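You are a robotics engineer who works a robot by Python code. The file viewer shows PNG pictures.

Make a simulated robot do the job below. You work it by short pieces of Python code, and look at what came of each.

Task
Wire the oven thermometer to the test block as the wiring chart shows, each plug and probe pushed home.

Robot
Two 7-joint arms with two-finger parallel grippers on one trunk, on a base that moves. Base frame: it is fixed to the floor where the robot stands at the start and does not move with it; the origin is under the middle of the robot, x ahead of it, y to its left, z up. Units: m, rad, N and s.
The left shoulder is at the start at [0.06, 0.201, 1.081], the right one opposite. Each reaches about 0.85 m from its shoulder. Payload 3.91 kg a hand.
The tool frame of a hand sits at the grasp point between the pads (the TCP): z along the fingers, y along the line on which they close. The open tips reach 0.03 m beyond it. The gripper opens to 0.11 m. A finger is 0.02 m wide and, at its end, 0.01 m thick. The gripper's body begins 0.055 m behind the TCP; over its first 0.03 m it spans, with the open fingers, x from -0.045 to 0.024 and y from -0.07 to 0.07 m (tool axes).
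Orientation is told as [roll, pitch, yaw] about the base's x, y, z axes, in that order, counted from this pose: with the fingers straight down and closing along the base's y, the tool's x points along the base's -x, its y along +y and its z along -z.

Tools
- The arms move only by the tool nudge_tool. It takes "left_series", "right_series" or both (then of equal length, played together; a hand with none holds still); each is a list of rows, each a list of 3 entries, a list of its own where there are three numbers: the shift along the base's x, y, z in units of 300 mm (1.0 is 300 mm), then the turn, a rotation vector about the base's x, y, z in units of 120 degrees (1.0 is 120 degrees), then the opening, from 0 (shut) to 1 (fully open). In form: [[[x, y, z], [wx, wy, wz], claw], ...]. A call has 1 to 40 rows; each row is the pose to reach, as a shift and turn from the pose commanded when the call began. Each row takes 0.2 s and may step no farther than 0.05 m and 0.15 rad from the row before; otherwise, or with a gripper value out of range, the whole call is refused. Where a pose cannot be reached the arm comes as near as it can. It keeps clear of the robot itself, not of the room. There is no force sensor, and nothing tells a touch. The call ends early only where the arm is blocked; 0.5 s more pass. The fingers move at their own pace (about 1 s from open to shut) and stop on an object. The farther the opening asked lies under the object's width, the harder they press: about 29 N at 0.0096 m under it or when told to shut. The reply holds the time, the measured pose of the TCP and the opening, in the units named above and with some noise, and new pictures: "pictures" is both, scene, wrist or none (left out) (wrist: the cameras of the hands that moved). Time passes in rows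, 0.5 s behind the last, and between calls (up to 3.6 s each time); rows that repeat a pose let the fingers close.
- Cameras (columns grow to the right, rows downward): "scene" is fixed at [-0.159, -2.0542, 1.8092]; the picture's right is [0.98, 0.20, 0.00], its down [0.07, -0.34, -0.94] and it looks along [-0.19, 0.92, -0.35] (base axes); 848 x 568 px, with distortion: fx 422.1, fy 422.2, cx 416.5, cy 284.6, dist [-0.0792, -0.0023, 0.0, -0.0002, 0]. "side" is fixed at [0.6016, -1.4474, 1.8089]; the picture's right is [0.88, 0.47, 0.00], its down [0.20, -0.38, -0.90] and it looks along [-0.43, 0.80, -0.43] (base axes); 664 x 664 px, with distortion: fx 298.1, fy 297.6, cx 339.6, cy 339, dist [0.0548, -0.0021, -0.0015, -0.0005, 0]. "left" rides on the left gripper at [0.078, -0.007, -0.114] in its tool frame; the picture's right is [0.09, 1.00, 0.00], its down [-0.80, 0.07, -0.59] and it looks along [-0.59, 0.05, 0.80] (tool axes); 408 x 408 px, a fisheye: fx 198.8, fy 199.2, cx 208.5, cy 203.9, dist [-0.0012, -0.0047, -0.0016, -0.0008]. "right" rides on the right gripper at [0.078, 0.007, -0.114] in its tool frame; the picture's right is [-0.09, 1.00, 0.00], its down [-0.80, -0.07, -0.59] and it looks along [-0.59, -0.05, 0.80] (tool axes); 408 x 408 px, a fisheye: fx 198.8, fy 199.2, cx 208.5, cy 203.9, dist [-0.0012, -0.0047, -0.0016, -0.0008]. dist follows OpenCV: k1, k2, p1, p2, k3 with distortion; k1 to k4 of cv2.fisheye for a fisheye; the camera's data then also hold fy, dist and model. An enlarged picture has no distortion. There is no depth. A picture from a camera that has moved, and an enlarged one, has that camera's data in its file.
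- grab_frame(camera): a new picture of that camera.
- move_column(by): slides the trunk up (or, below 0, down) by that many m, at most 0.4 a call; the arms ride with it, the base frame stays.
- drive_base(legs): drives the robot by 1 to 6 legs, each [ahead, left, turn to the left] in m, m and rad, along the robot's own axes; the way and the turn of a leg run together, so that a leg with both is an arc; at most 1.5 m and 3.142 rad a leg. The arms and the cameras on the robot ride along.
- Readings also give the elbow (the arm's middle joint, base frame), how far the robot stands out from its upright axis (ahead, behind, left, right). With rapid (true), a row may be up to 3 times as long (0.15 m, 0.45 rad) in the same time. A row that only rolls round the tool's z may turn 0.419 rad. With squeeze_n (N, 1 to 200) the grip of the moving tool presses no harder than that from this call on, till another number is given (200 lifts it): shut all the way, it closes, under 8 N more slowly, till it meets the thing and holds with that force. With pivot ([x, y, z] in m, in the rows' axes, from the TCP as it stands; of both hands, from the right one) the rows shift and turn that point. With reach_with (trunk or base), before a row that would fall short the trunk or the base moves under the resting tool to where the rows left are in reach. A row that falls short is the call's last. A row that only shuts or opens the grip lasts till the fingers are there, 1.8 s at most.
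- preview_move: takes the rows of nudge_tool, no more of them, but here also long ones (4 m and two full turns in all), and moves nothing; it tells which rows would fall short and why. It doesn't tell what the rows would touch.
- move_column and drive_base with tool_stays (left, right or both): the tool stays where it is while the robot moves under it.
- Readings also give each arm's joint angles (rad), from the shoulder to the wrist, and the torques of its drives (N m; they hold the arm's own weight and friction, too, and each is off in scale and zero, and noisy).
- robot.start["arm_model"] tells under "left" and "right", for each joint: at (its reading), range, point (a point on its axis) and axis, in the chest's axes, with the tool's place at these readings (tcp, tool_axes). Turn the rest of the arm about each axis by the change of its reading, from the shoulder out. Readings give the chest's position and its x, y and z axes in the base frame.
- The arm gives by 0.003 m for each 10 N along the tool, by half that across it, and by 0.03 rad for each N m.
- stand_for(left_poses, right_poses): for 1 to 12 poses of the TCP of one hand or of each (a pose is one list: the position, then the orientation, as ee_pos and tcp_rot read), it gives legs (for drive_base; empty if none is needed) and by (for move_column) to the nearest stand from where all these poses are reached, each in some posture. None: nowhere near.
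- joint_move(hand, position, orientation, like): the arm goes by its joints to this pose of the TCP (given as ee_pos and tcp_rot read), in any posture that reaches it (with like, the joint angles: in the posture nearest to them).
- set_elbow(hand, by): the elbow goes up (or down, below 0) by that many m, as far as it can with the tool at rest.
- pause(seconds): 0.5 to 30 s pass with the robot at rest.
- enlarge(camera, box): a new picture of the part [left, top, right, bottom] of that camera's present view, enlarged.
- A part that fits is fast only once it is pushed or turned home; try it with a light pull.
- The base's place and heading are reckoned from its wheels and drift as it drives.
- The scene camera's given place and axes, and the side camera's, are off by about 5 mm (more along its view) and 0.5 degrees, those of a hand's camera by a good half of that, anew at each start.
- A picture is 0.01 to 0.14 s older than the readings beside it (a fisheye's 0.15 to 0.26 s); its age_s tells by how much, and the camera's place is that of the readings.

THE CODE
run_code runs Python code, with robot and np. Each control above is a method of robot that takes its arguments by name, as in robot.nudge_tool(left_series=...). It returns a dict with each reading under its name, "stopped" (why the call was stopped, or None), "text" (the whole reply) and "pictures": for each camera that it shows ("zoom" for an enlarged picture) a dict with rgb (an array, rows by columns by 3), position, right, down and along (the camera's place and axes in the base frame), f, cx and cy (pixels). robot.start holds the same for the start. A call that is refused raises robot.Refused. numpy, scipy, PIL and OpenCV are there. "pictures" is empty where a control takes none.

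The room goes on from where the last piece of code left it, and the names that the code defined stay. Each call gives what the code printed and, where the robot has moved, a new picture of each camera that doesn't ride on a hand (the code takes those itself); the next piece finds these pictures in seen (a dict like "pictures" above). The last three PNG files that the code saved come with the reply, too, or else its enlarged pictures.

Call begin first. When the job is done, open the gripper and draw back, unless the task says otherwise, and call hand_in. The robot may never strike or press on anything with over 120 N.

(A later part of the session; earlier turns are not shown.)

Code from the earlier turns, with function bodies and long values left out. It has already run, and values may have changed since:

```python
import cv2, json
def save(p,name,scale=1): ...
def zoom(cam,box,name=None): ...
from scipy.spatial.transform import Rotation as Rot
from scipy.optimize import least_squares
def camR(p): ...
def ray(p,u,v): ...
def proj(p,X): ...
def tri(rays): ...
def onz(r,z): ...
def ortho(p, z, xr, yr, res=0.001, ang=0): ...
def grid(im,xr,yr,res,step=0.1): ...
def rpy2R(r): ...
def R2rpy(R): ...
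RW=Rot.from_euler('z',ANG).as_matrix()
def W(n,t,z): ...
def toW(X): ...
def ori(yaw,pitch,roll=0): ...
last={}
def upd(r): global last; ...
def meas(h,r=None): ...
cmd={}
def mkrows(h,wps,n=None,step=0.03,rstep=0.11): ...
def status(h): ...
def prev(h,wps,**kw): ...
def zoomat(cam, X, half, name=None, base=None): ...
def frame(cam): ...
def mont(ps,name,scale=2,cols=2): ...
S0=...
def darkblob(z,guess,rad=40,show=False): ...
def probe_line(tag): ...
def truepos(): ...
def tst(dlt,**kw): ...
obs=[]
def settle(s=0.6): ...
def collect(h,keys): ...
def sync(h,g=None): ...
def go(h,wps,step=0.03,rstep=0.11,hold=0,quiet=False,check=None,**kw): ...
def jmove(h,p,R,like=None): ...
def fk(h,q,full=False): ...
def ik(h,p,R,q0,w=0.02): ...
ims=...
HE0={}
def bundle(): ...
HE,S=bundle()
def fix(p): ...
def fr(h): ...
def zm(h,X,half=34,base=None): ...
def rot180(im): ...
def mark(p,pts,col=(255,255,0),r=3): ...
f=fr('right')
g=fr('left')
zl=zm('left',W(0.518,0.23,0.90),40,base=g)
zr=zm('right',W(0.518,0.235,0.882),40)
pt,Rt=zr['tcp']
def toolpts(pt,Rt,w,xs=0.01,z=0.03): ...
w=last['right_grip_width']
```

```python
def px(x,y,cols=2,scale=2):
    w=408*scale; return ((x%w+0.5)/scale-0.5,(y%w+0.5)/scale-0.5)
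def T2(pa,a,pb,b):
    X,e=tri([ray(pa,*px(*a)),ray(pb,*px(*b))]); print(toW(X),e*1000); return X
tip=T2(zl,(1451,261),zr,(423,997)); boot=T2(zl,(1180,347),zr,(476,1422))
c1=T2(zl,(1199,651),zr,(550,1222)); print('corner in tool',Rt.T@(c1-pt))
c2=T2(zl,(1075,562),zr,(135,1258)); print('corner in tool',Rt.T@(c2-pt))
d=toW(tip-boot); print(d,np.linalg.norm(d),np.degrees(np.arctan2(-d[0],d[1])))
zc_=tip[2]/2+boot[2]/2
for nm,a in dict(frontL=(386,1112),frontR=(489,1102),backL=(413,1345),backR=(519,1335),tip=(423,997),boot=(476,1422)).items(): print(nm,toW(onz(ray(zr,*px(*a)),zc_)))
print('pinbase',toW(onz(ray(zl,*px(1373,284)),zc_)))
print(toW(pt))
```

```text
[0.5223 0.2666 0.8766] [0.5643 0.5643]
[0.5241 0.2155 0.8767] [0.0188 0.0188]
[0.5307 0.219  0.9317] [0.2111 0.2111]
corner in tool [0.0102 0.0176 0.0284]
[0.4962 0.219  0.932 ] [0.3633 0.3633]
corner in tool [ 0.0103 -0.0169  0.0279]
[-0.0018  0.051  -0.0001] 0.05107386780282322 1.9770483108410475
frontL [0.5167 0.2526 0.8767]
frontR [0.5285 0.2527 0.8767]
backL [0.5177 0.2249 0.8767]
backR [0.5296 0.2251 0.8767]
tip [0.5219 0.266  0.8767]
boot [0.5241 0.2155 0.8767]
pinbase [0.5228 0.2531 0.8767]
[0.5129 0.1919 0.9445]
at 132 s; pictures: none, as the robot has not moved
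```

```python
def est(h):
    return fr(h)['tcp']
def goabs(h,p,R,g=None,step=0.01,tol=0.0012,it=2,**kw):
    # relative move from the best estimate of where the hand is
    for i in range(it):
        pe,Re=est(h); d=p-pe
        dR=R@Re.T
        if i>0 and np.linalg.norm(d)<tol: break
        ang=np.linalg.norm(Rot.from_matrix(dR).as_rotvec())
        Rn=dR@cmd[h][1] if ang>0.008 else None
        cmd[h][0]=pe.copy()
        go(h,[(p,Rn,g)],step=step if i==0 else 0.002,quiet=True,**kw); settle()
    pe,Re=est(h); print(h,'at',toW(pe),'err mm',np.round(toW(pe-p)*1000,1),'rot',np.round(toW(Rot.from_matrix(Re@R.T).as_rotvec()),3),'grip',last[h+'_grip_width'])
CORN=np.array([-0.01,0,0.0283])
Rg=ori(-88,45); corner=W(0.5234,0.2343,0.8722)
pg=corner-Rg@CORN
goabs('right',pg+[0,0,0.008],Rg,0.25)
def look_grasp(h,o,X,name='a.png',half=34):
    a=zm(h,X,half); b=zm(o,X,half); pt,Rt=a['tcp']; w=last[h+'_grip_width']
    mont([a,b],name); return a,b
zr,zl=look_grasp('right','left',W(0.523,0.24,0.88))
```

```text
right at [0.5229 0.2212 0.9081] err mm [-0.9 -0.2  0.9] rot [-0.006  0.002 -0.001] grip 0.0271
at 135 s; pictures: scene, side, a.png
```

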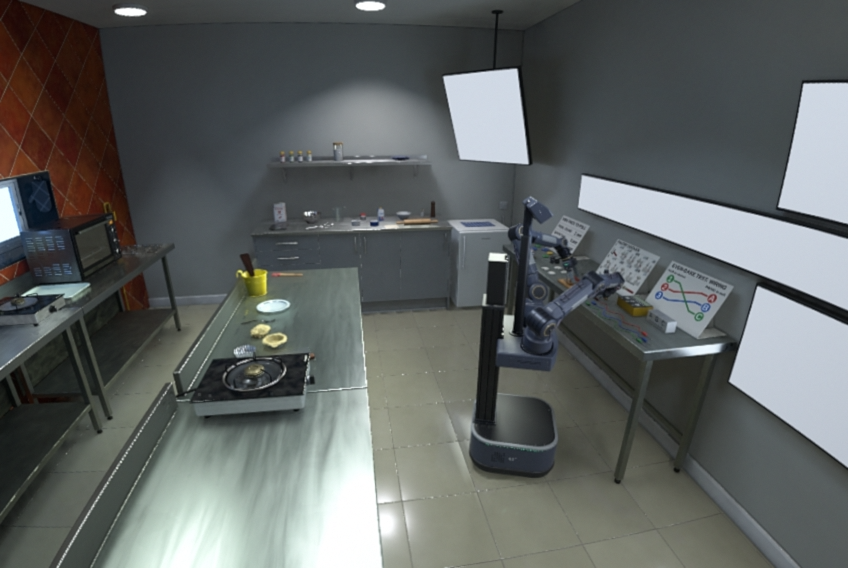

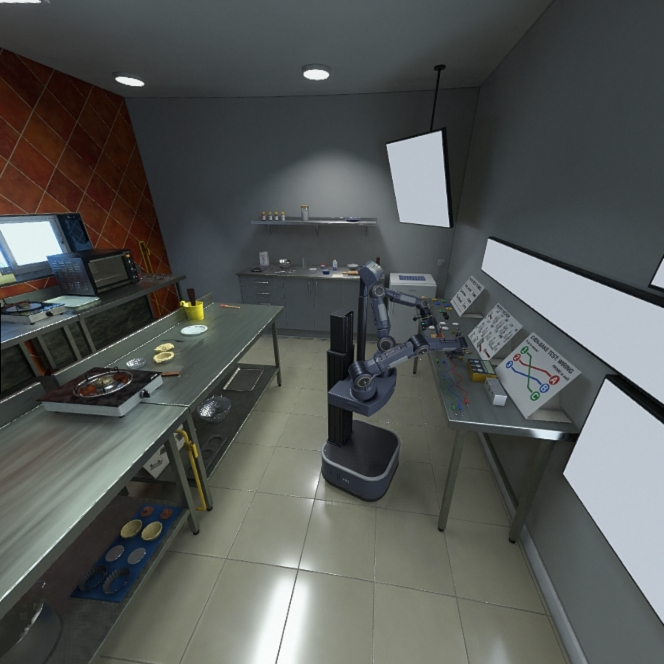

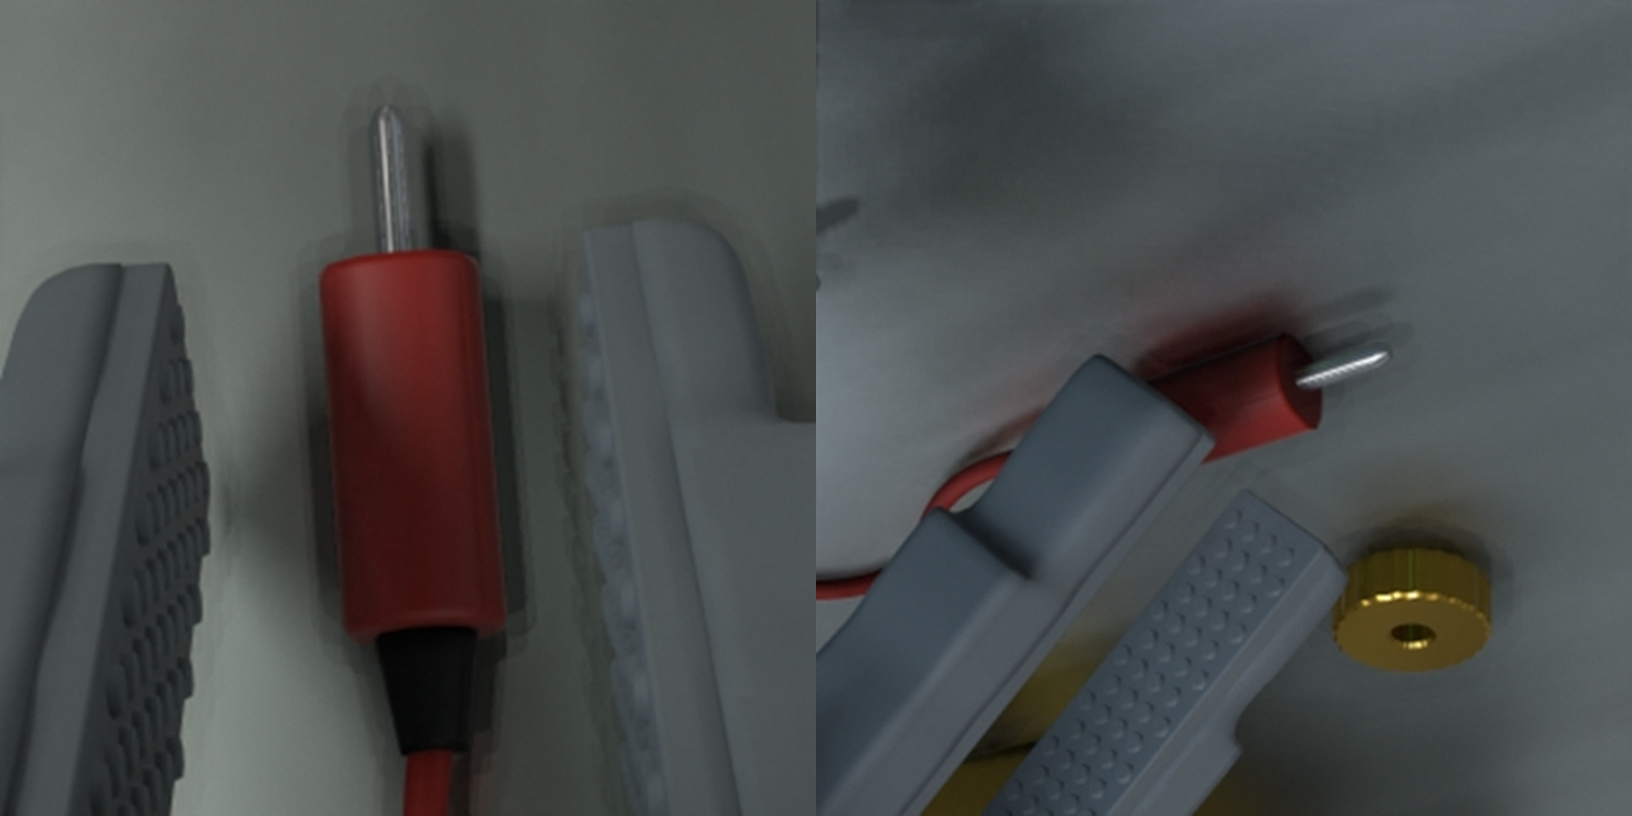

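```python
def rel(h,d,g=None,step=0.002,dR=None,s=0.6,**kw):
    R=None if dR is None else Rot.from_rotvec(RW@np.radians(dR)).as_matrix()@cmd[h][1]
    r=go(h,[(cmd[h][0]+W(*d)/1000,R,g)],step=step,quiet=True,**kw)
    if s: settle(s)
def jac(h,q):
    p,R=fk(h,q); J=np.zeros((6,7))
    for i in range(7):
        qq=np.array(q,float); qq[i]+=1e-5; a,B=fk(h,qq); J[:3,i]=(a-p)/1e-5; J[3:,i]=Rot.from_matrix(B@R.T).as_rotvec()/1e-5
    return J
def tq(h): return np.array(last[h+'_joint torques'])
def force(h,t0):
    J=jac(h,last[h+'_joint angles'])[:3]
    return np.round(toW(np.linalg.lstsq(J.T,tq(h)-t0,rcond=None)[0]),1)
def lowcorner(h):
    pe,Re=est(h); return toW(pe+Re@CORN)
rel('right',(0.5,0,-3)); t0=tq('right'); print(lowcorner('right'),t0)
for i in range(3):
    rel('right',(0,0,-2)); print(lowcorner('right'),tq('right'),force('right',t0))
zr,zl=look_grasp('right','left',W(0.523,0.24,0.88))
```

```text
[0.5243 0.2344 0.8775] [ -5.43 -19.72   2.56  -6.46   0.69  -0.29  -0.09]
[0.5245 0.2354 0.8749] [ -5.41 -19.65   2.46  -6.53   0.67  -0.28  -0.09] [ 0.2  0.1 -0.1]
[0.5258 0.2349 0.8727] [ -5.45 -19.76   2.48  -6.53   0.67  -0.27  -0.09] [ 0.1 -0.   0. ]
[0.5239 0.2338 0.8709] [ -5.7  -18.41   2.26  -5.86   0.55  -0.37  -0.07] [ 0.4  1.2 -2. ]
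at 140 s; pictures: scene, side, a.png
```

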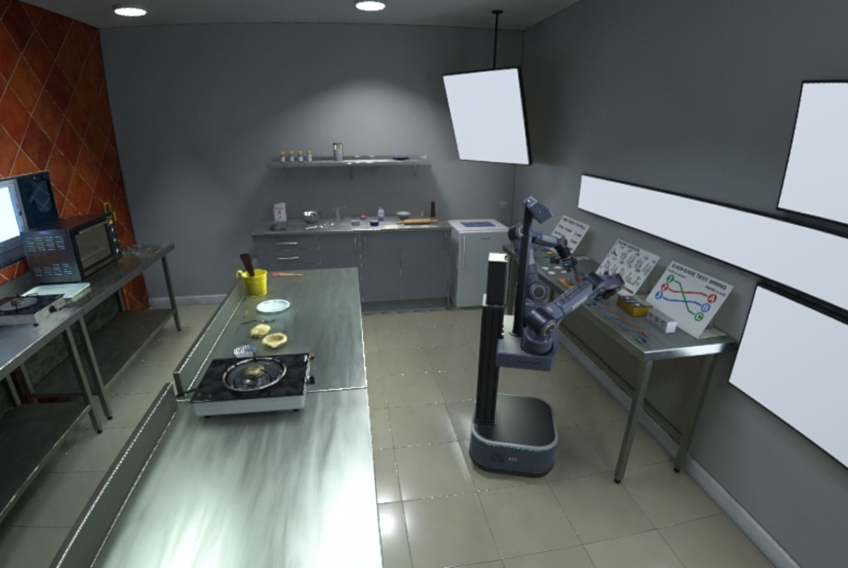

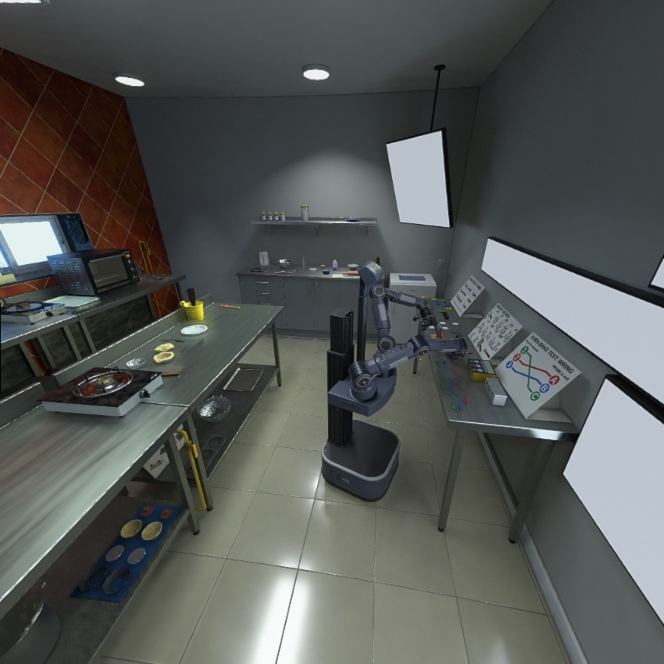

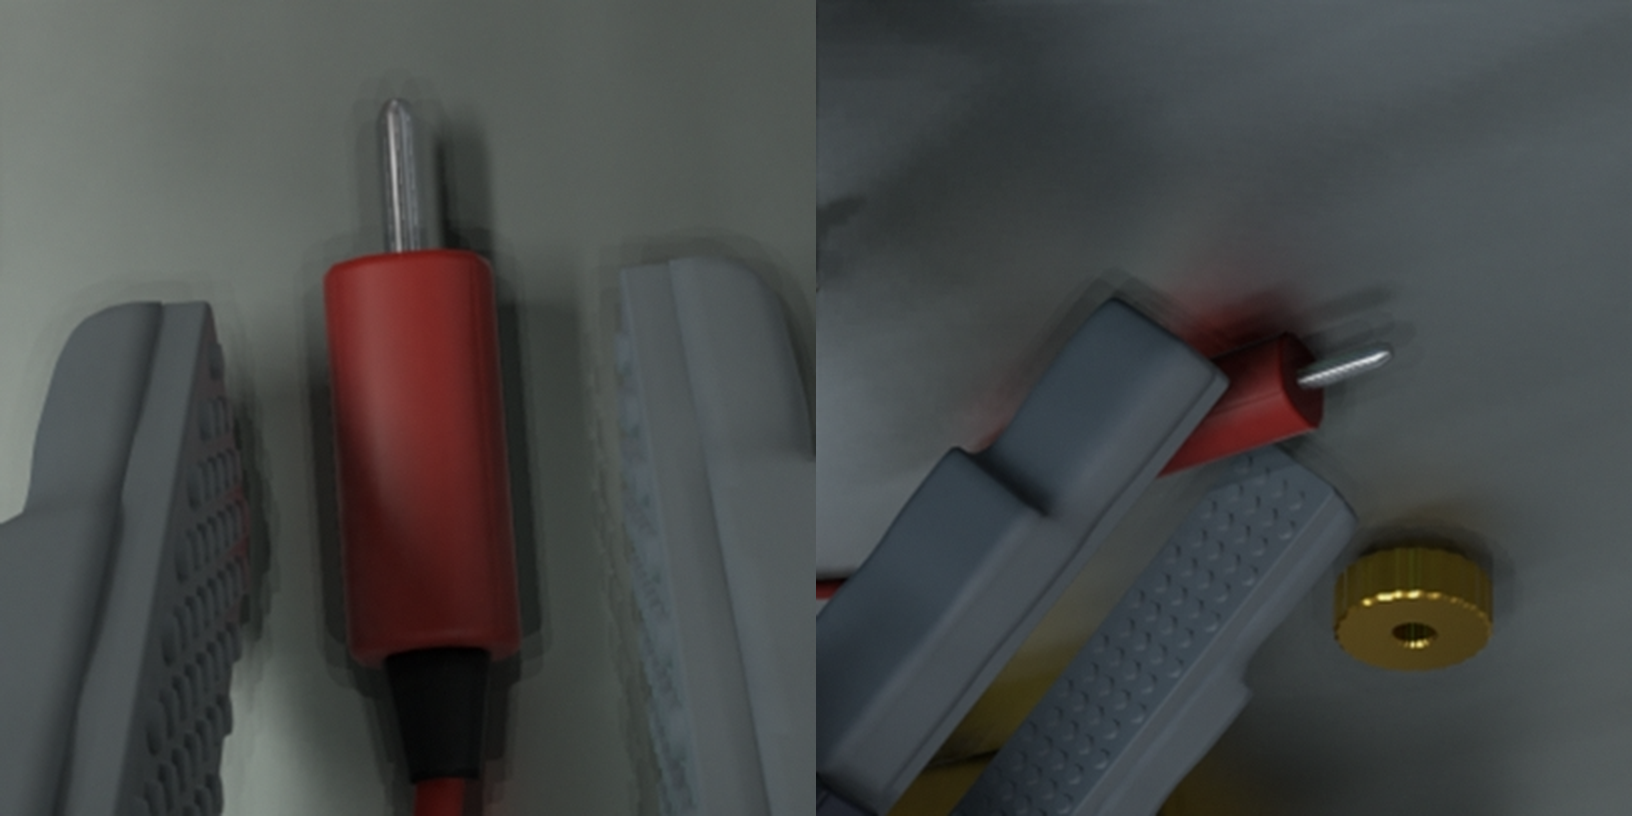

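```python
rel('right',(0,0,1.0)); print(lowcorner('right'),force('right',t0))
rel('right',(0,0,0),g=0.0,hold=3); print(last['right_grip_width'],force('right',t0))
a1=zm('right',W(0.523,0.24,0.88)); b1=zm('left',W(0.523,0.24,0.88))
rel('right',(0,0,25),step=0.005); print(last['right_grip_width'])
a2=zm('right',W(0.523,0.24,0.905)); b2=zm('left',W(0.523,0.24,0.905))
mont([a1,b1,a2,b2],'a.png')
```

```text
[0.5243 0.2339 0.8713] [ 0.1  0.  -0. ]
0.0115 [0.1 0.1 0.1]
0.0115
at 145 s; pictures: scene, side, a.png
```

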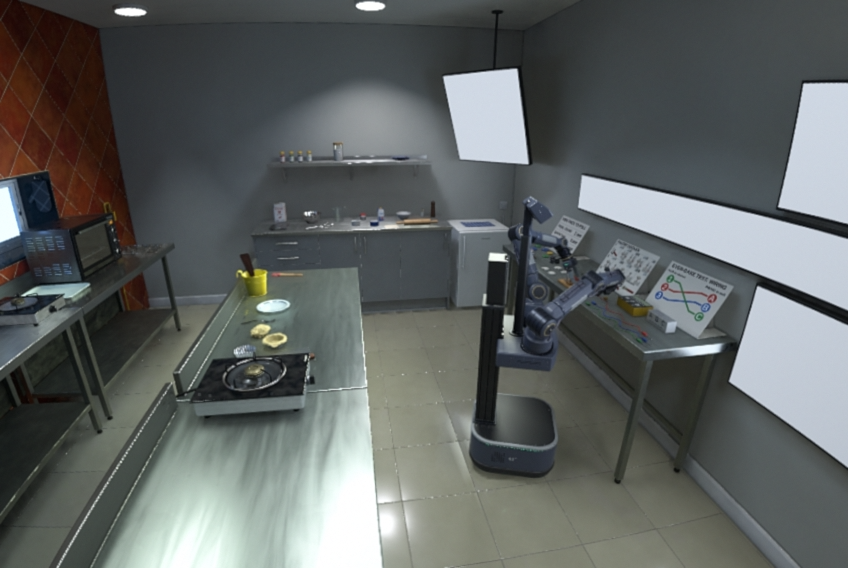

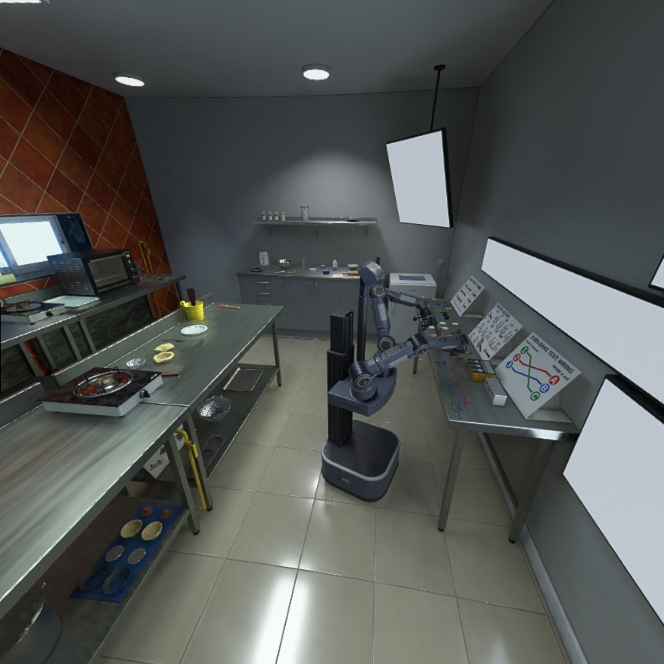

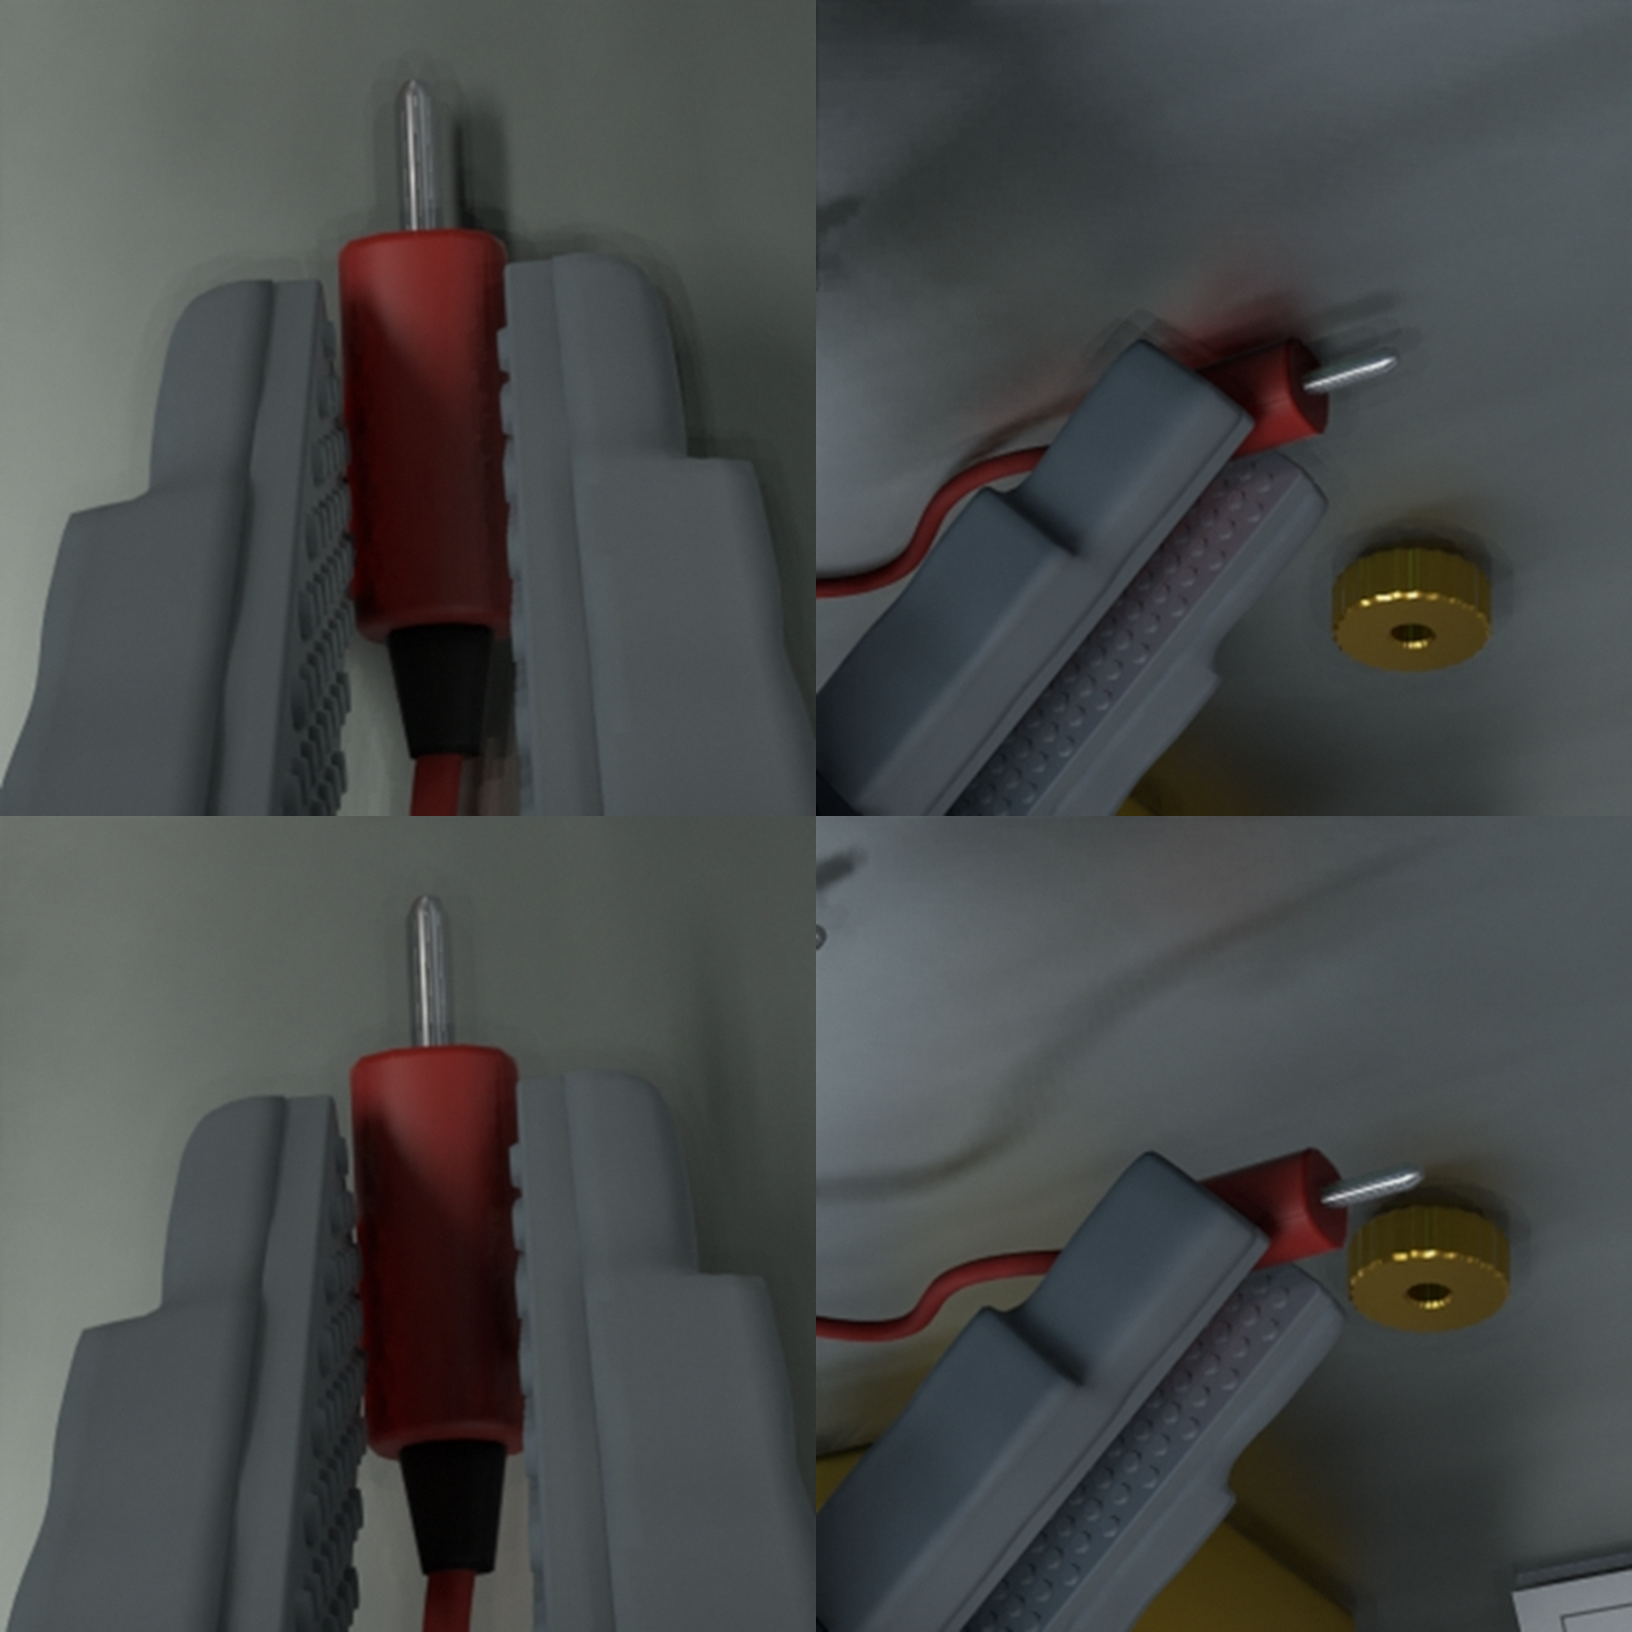

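```python
pt,Rt=a2['tcp']
tip=T2(a2,(426,895),b2,(1423,1176)); TIP=Rt.T@(tip-pt); print('tip in tool',TIP)
AX=np.array([1,0,1])/np.sqrt(2)
Ri=ori(0,-45)
go('left',[(W(0.46,0.36,1.08),ori(-60,-30),1.0)])
ppre=S['2']+np.array([0,0,0.03])-Ri@TIP; print(toW(ppre))
go('right',[(W(0.52,0.18,0.98),ori(-88,40),None),(W(0.52,0.11,1.02),ori(-45,0),None),(ppre+W(-0.02,0,0.02),Ri,None)],step=0.02,rstep=0.09)
goabs('right',ppre,Ri)
go('left',[(W(0.605,0.215,1.02),ori(-75,-38),1.0)],hold=1); settle()
f=fr('right'); g=fr('left')
X=S['2']+np.array([0,0,0.022])
zr=zm('right',X,40,base=f); zl=zm('left',X,34,base=g)
mont([rot180(p['rgb']) for p in (f,g,zr,zl)],'a.png')
```

```text
[0.5248 0.2675 0.9015] [0.7983 0.7983]
tip in tool [0.0166 0.0011 0.0484]
left W [0.4612 0.3597 1.0774] err mm [ 1.1616 -0.2629 -2.6   ] rot err [-0.0051  0.002  -0.0013] grip 0.1099 q [ 0.11 -0.02 -0.7   1.4   0.27  1.52 -1.61]
[0.6237 0.0732 1.0022]
Traceback (most recent call last):
  File "code23", line 8, in <module>
    go('right',[(W(0.52,0.18,0.98),ori(-88,40),None),(W(0.52,0.11,1.02),ori(-45,0),None),(ppre+W(-0.02,0,0.02),Ri,None)],step=0.02,rstep=0.09)
    ~~^^^^^^^^^^^^^^^^^^^^^^^^^^^^^^^^^^^^^^^^^^^^^^^^^^^^^^^^^^^^^^^^^^^^^^^^^^^^^^^^^^^^^^^^^^^^^^^^^^^^^^^^^^^^^^^^^^^^^^^^^^^^^^^^^^^^^^^^
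  File "code13", line 10, in go
    if 'every row is in reach' not in t: raise RuntimeError(t)
                                         ^^^^^^^^^^^^^^^^^^^^^
RuntimeError: right hand would fall short: row 11, 12, 13, 14, 15, 16, 17, 18, 19 (row 11: joint 4 at its end (1 is at the shoulder); short by 0.004 m and 0.035 rad; another posture of the arm reaches the last pose; with reach_with the robot looks for a place from which the rows are in reach)
at 146 s; pictures: scene, side
```

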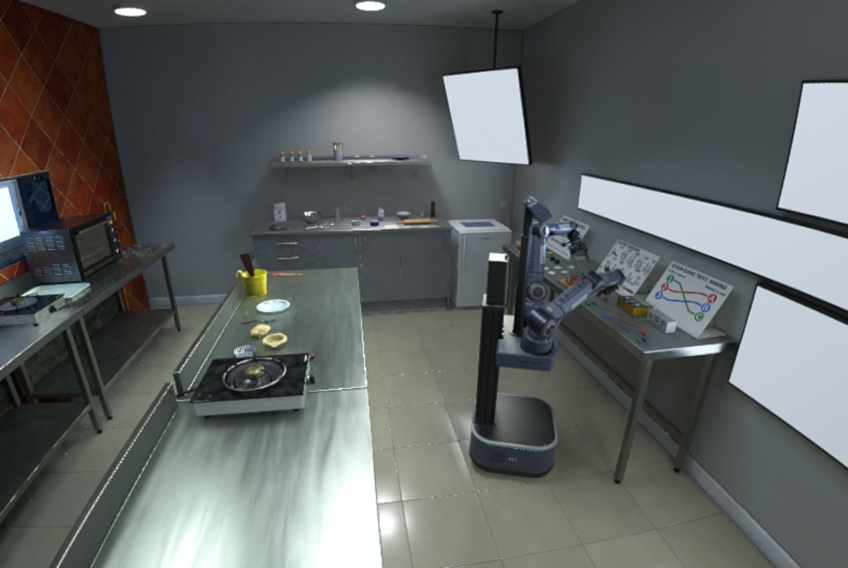

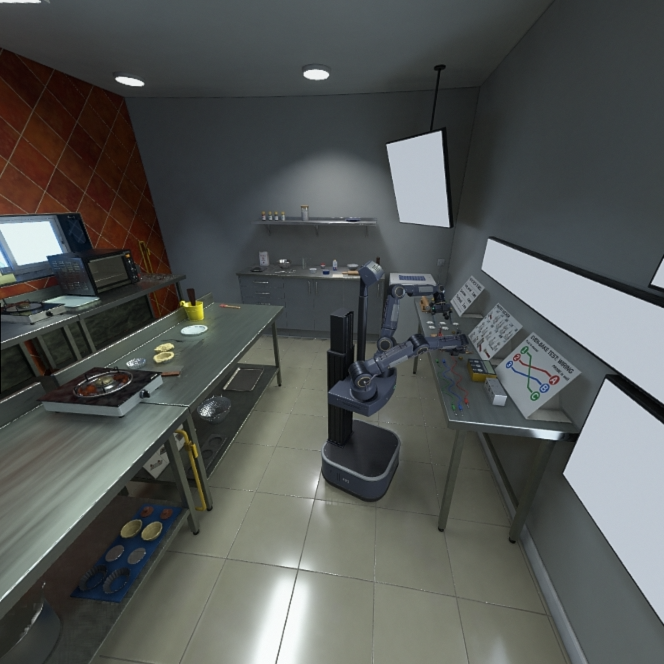

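```python
go('right',[(W(0.51,0.16,0.98),ori(-88,45),None),(W(0.55,0.06,1.01),Ri,None),(ppre+W(-0.005,0,0.012),Ri,None)],step=0.02,rstep=0.09)
goabs('right',ppre,Ri)
go('left',[(W(0.605,0.215,1.02),ori(-75,-38),1.0)],hold=1); settle()
f=fr('right'); g=fr('left')
X=S['2']+np.array([0,0,0.022])
zr=zm('right',X,40,base=f); zl=zm('left',X,34,base=g)
mont([rot180(p['rgb']) for p in (f,g,zr,zl)],'a.png')
```

```text
right W [0.6201 0.0726 1.0146] err mm [ 1.439  -0.6844  0.3608] rot err [ 0.0007  0.0004 -0.0003] grip 0.0115 q [-0.94  1.06 -0.15  0.9  -0.65  0.84  0.83]
right at [0.6236 0.0743 1.002 ] err mm [-0.1  1.1 -0.3] rot [0.002 0.    0.001] grip 0.0115
left W [0.6052 0.2155 1.021 ] err mm [0.2231 0.4809 1.    ] rot err [-0.0023  0.0018 -0.0028] grip 0.1099 q [ 0.1   0.41 -0.53  1.22  0.58  1.42 -1.71]
at 157 s; pictures: scene, side, a.png
```

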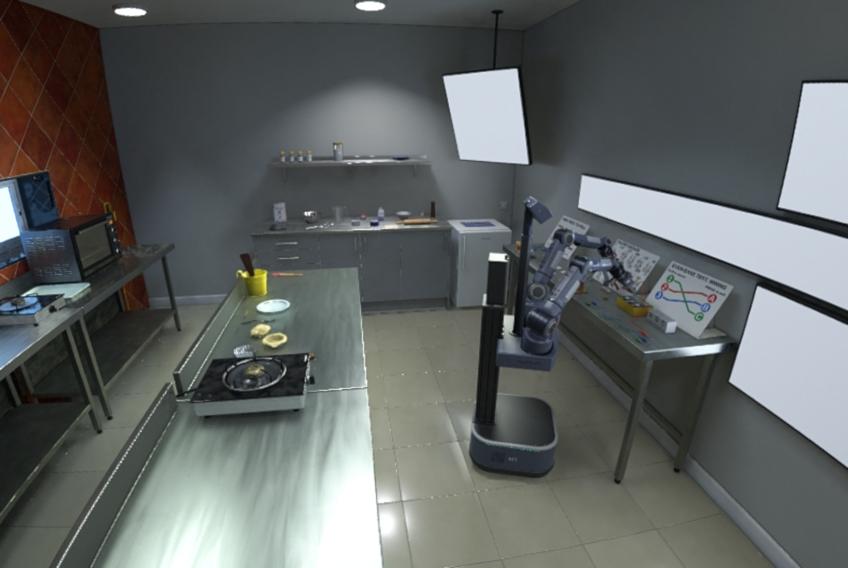

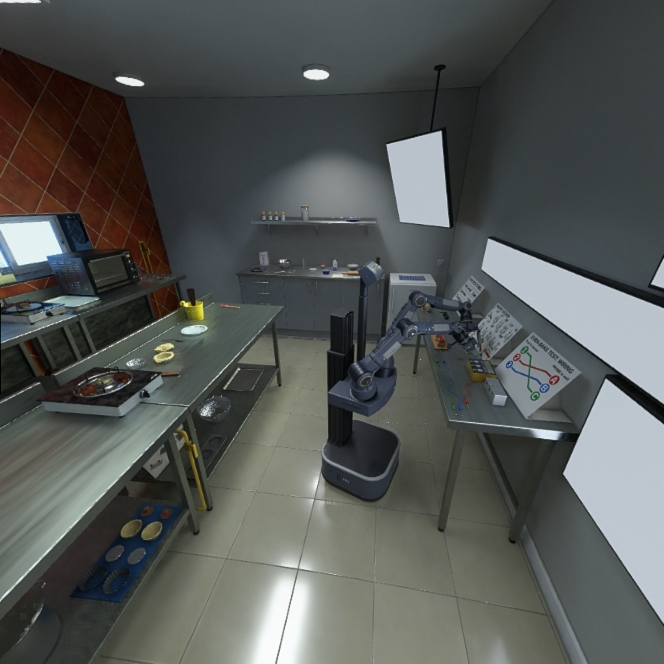

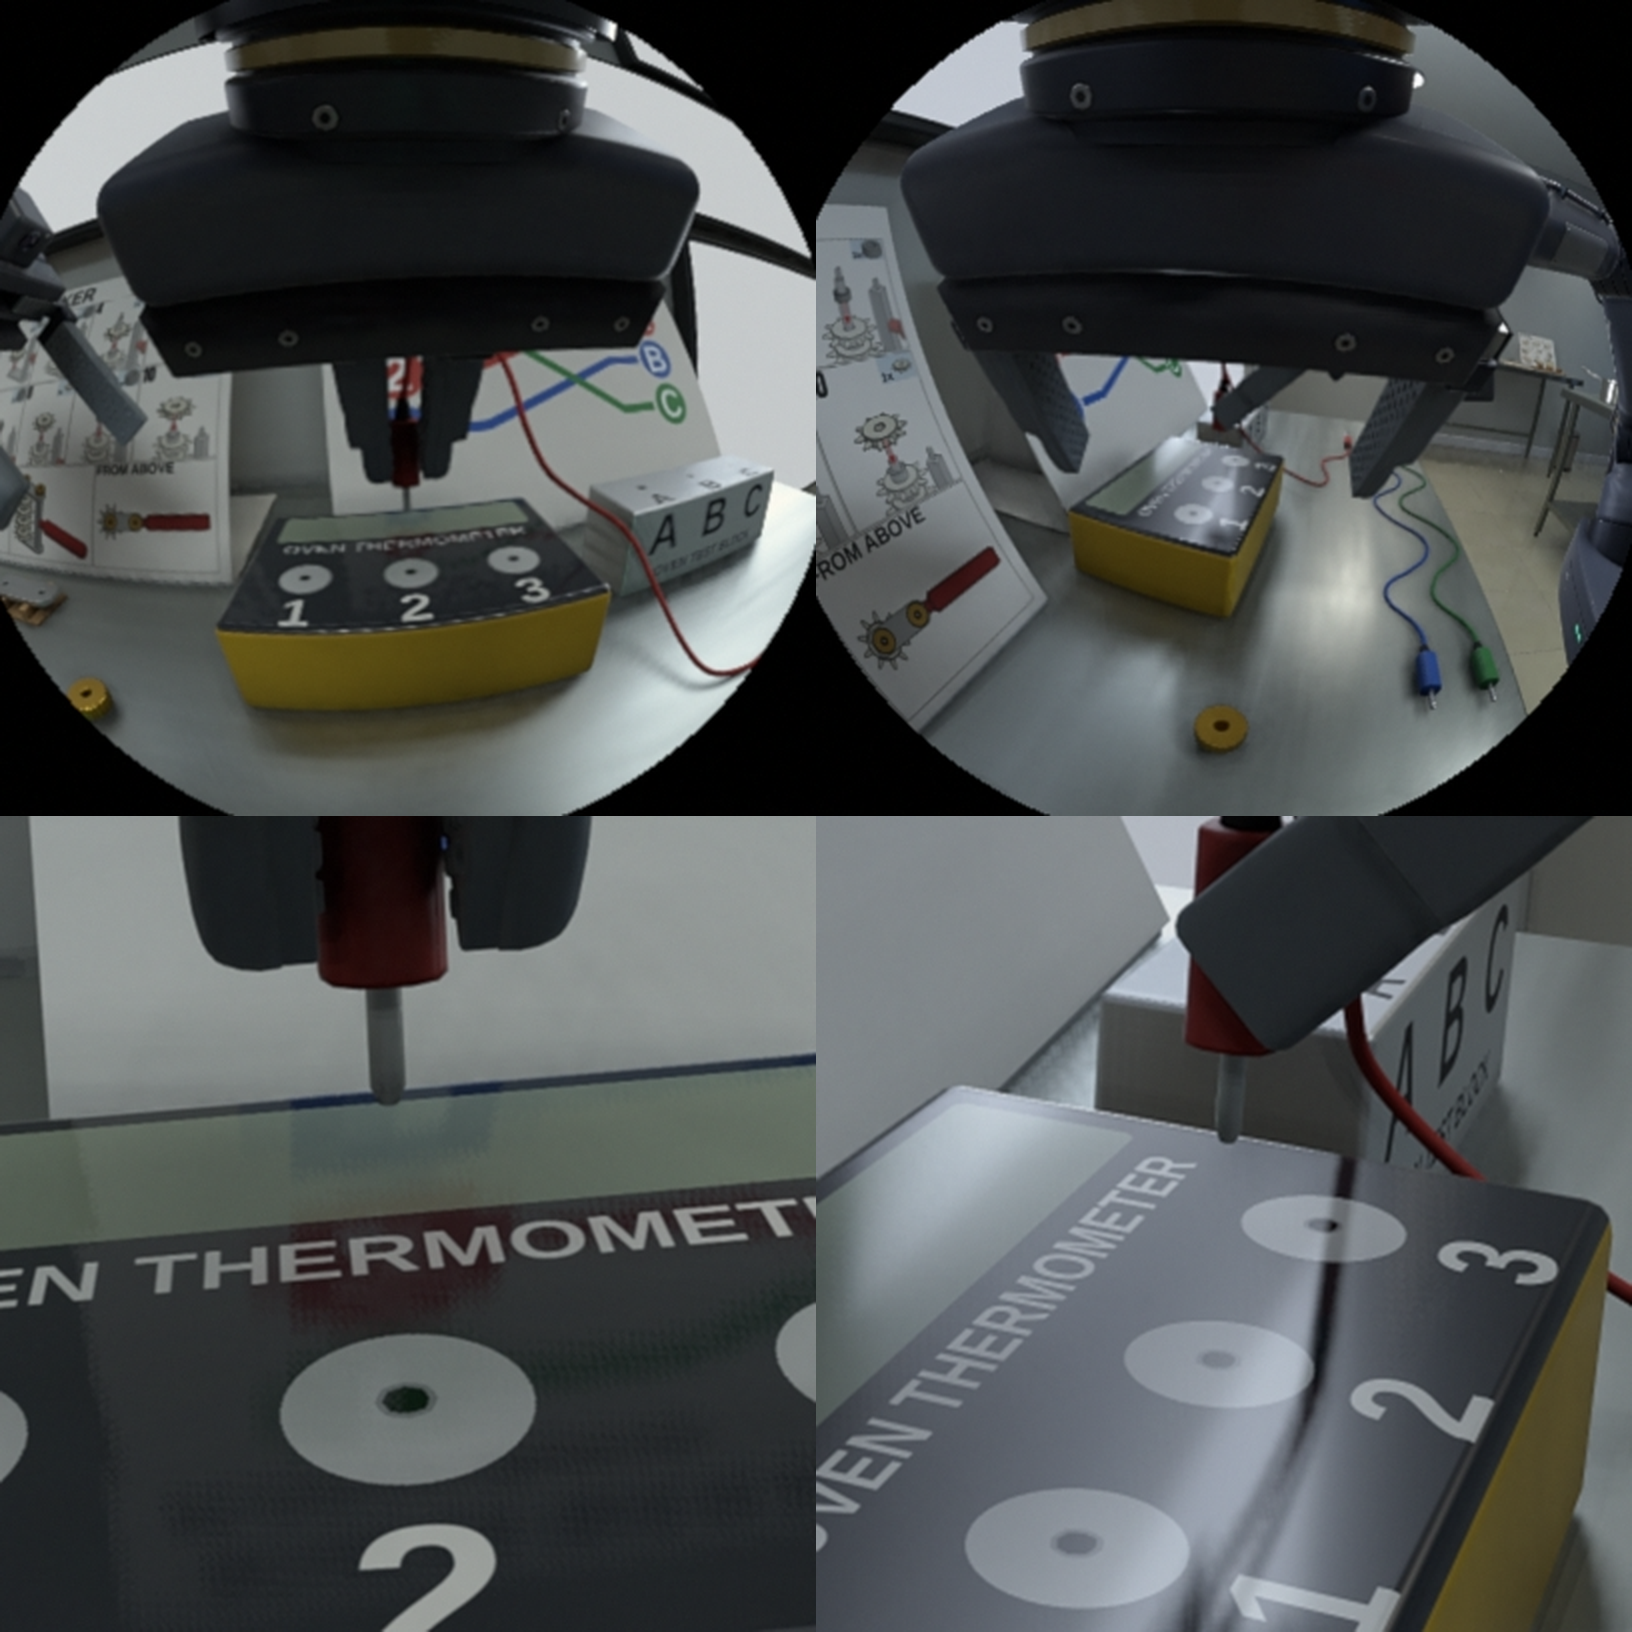

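```python
def pxr(x,y,scale=2):
    u,v=px(x,y,scale=scale); return 407-u,407-v
def anchor(p,uv,X):
    o,d=ray(p,*uv); e=(X-o)-d*((X-o)@d); q=dict(p); q['position']=o+e; return q
def relpts(pa,pb,X,ha,hb,pairs):
    qa=anchor(pa,pxr(*ha),X); qb=anchor(pb,pxr(*hb),X); out=[]
    for a,b in pairs:
        P,e=tri([ray(qa,*pxr(*a)),ray(qb,*pxr(*b))]); out.append(toW(P-X)*1000); print(np.round(out[-1],2),np.round(e*1000,2))
    return out
o=relpts(zr,zl,S['2'],(406,1400),(1218,1359),[((389,1104),(1228,1142)),((385,988),(1233,1052))])
def look(h,o,X,name='a.png',ha=34,hb=34):
    a=zm(h,X,ha); b=zm(o,X,hb); mont([rot180(a['rgb']),rot180(b['rgb'])],name); return a,b
rel('right',(-o[0][0],-o[0][1],-(o[0][2]-9)),step=0.003)
rel('right',(0,0,-5),step=0.001)
zr,zl=look('right','left',S['2']+np.array([0,0,0.012]))
```

```text
[ 0.83 -0.35 30.43] [0.07 0.07]
[ 1.07 -0.79 42.28] [0.16 0.16]
at 162 s; pictures: scene, side, a.png
```

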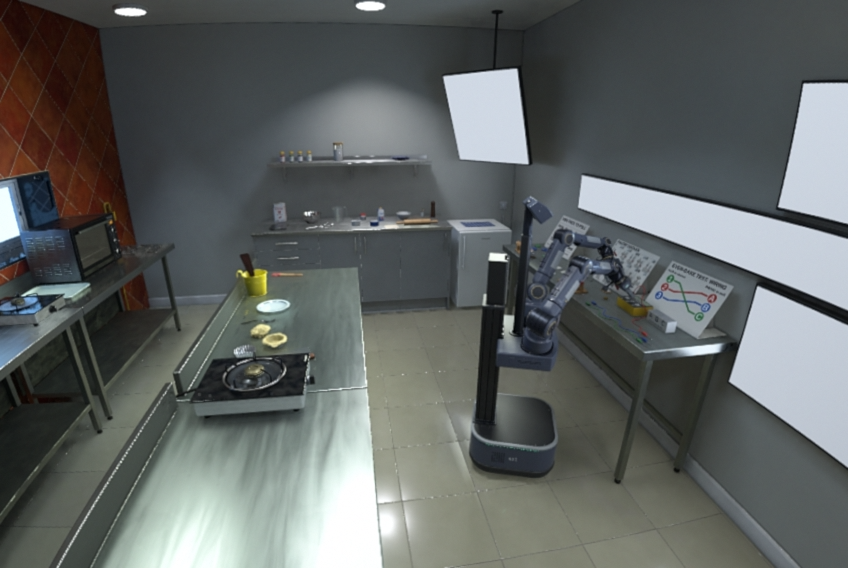

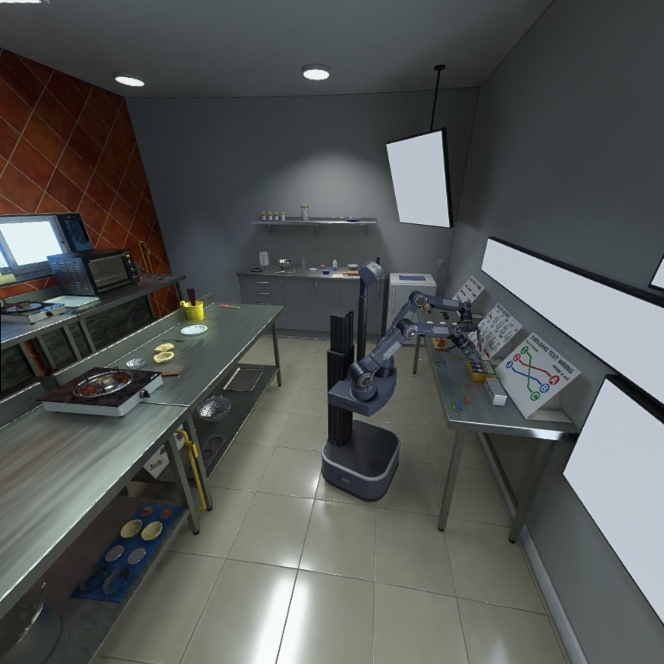

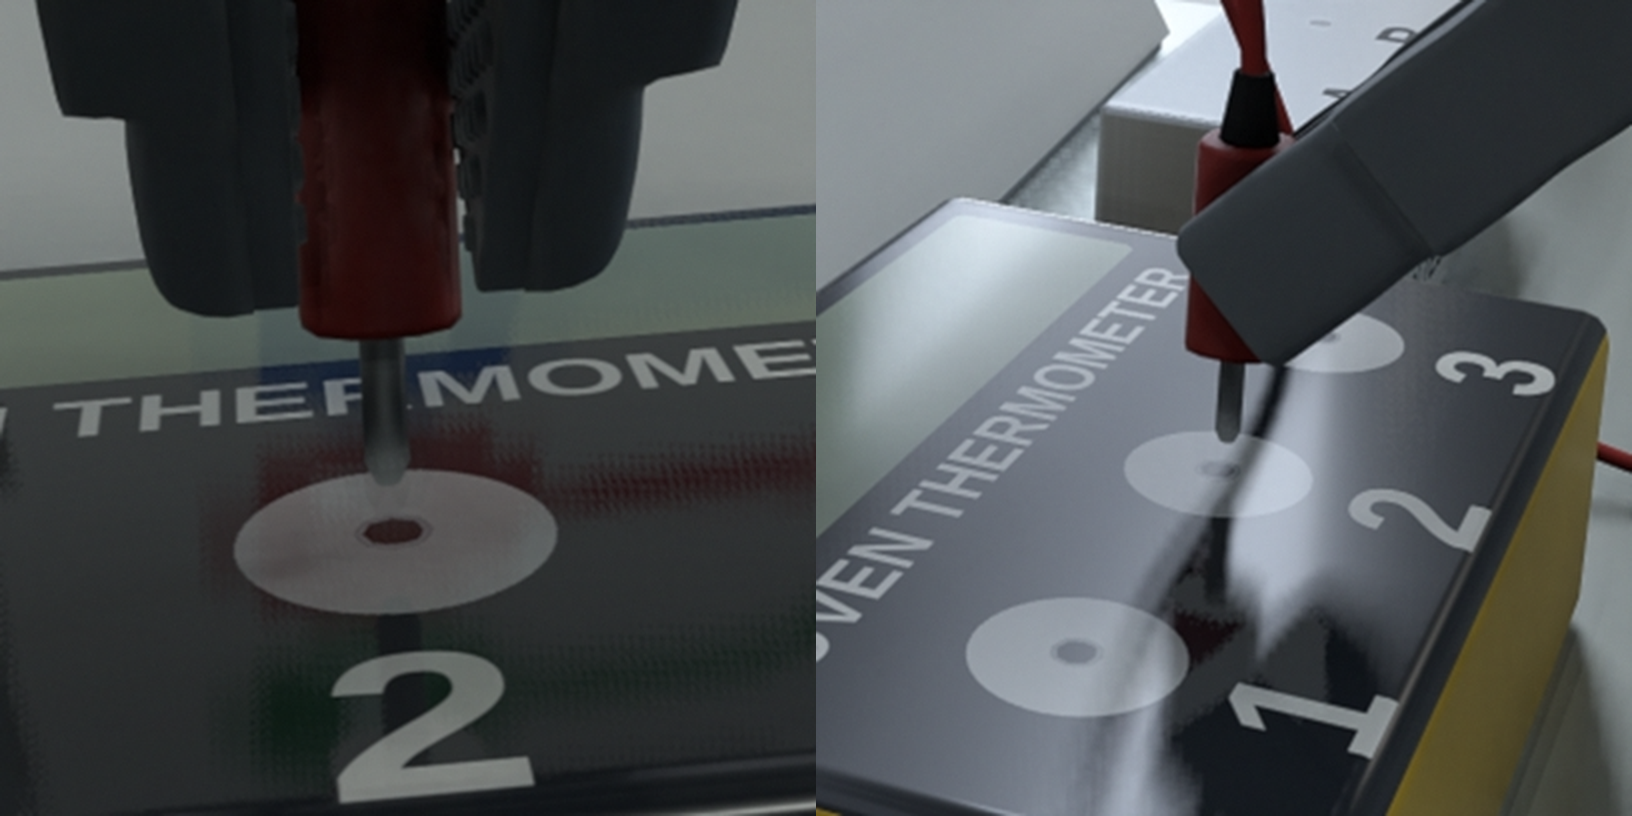

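```python
o=relpts(zr,zl,S['2'],(393,531),(1218,468),[((388,485),(1227,442))])
def tilt(p,a,b,X):
    # angle of the pictured line a-b to the pictured vertical, as a lean across the view
    _,da=ray(p,*pxr(*a)); _,db=ray(p,*pxr(*b)); nrm=np.cross(da,db); nrm/=np.linalg.norm(nrm)
    nrm=toW(nrm); print('plane normal',nrm,'lean deg',np.degrees(np.arcsin(nrm[2])))
tilt(zr,(388,485),(373.5,100),S['2']); tilt(zl,(1227,442),(1254,72),S['2'])
rel('right',(-o[0][0],-o[0][1],-2),step=0.001)
t0=tq('right')
zr,zl=look('right','left',S['2']+np.array([0,0,0.012]))
```

```text
[-1.03  0.22  4.19] [0.08 0.08]
plane normal [-0.0583 -0.9979 -0.0281] lean deg -1.6121747213657855
plane normal [-0.958  -0.2868 -0.0012] lean deg -0.06928492671411644
at 163 s; pictures: scene, side, a.png
```

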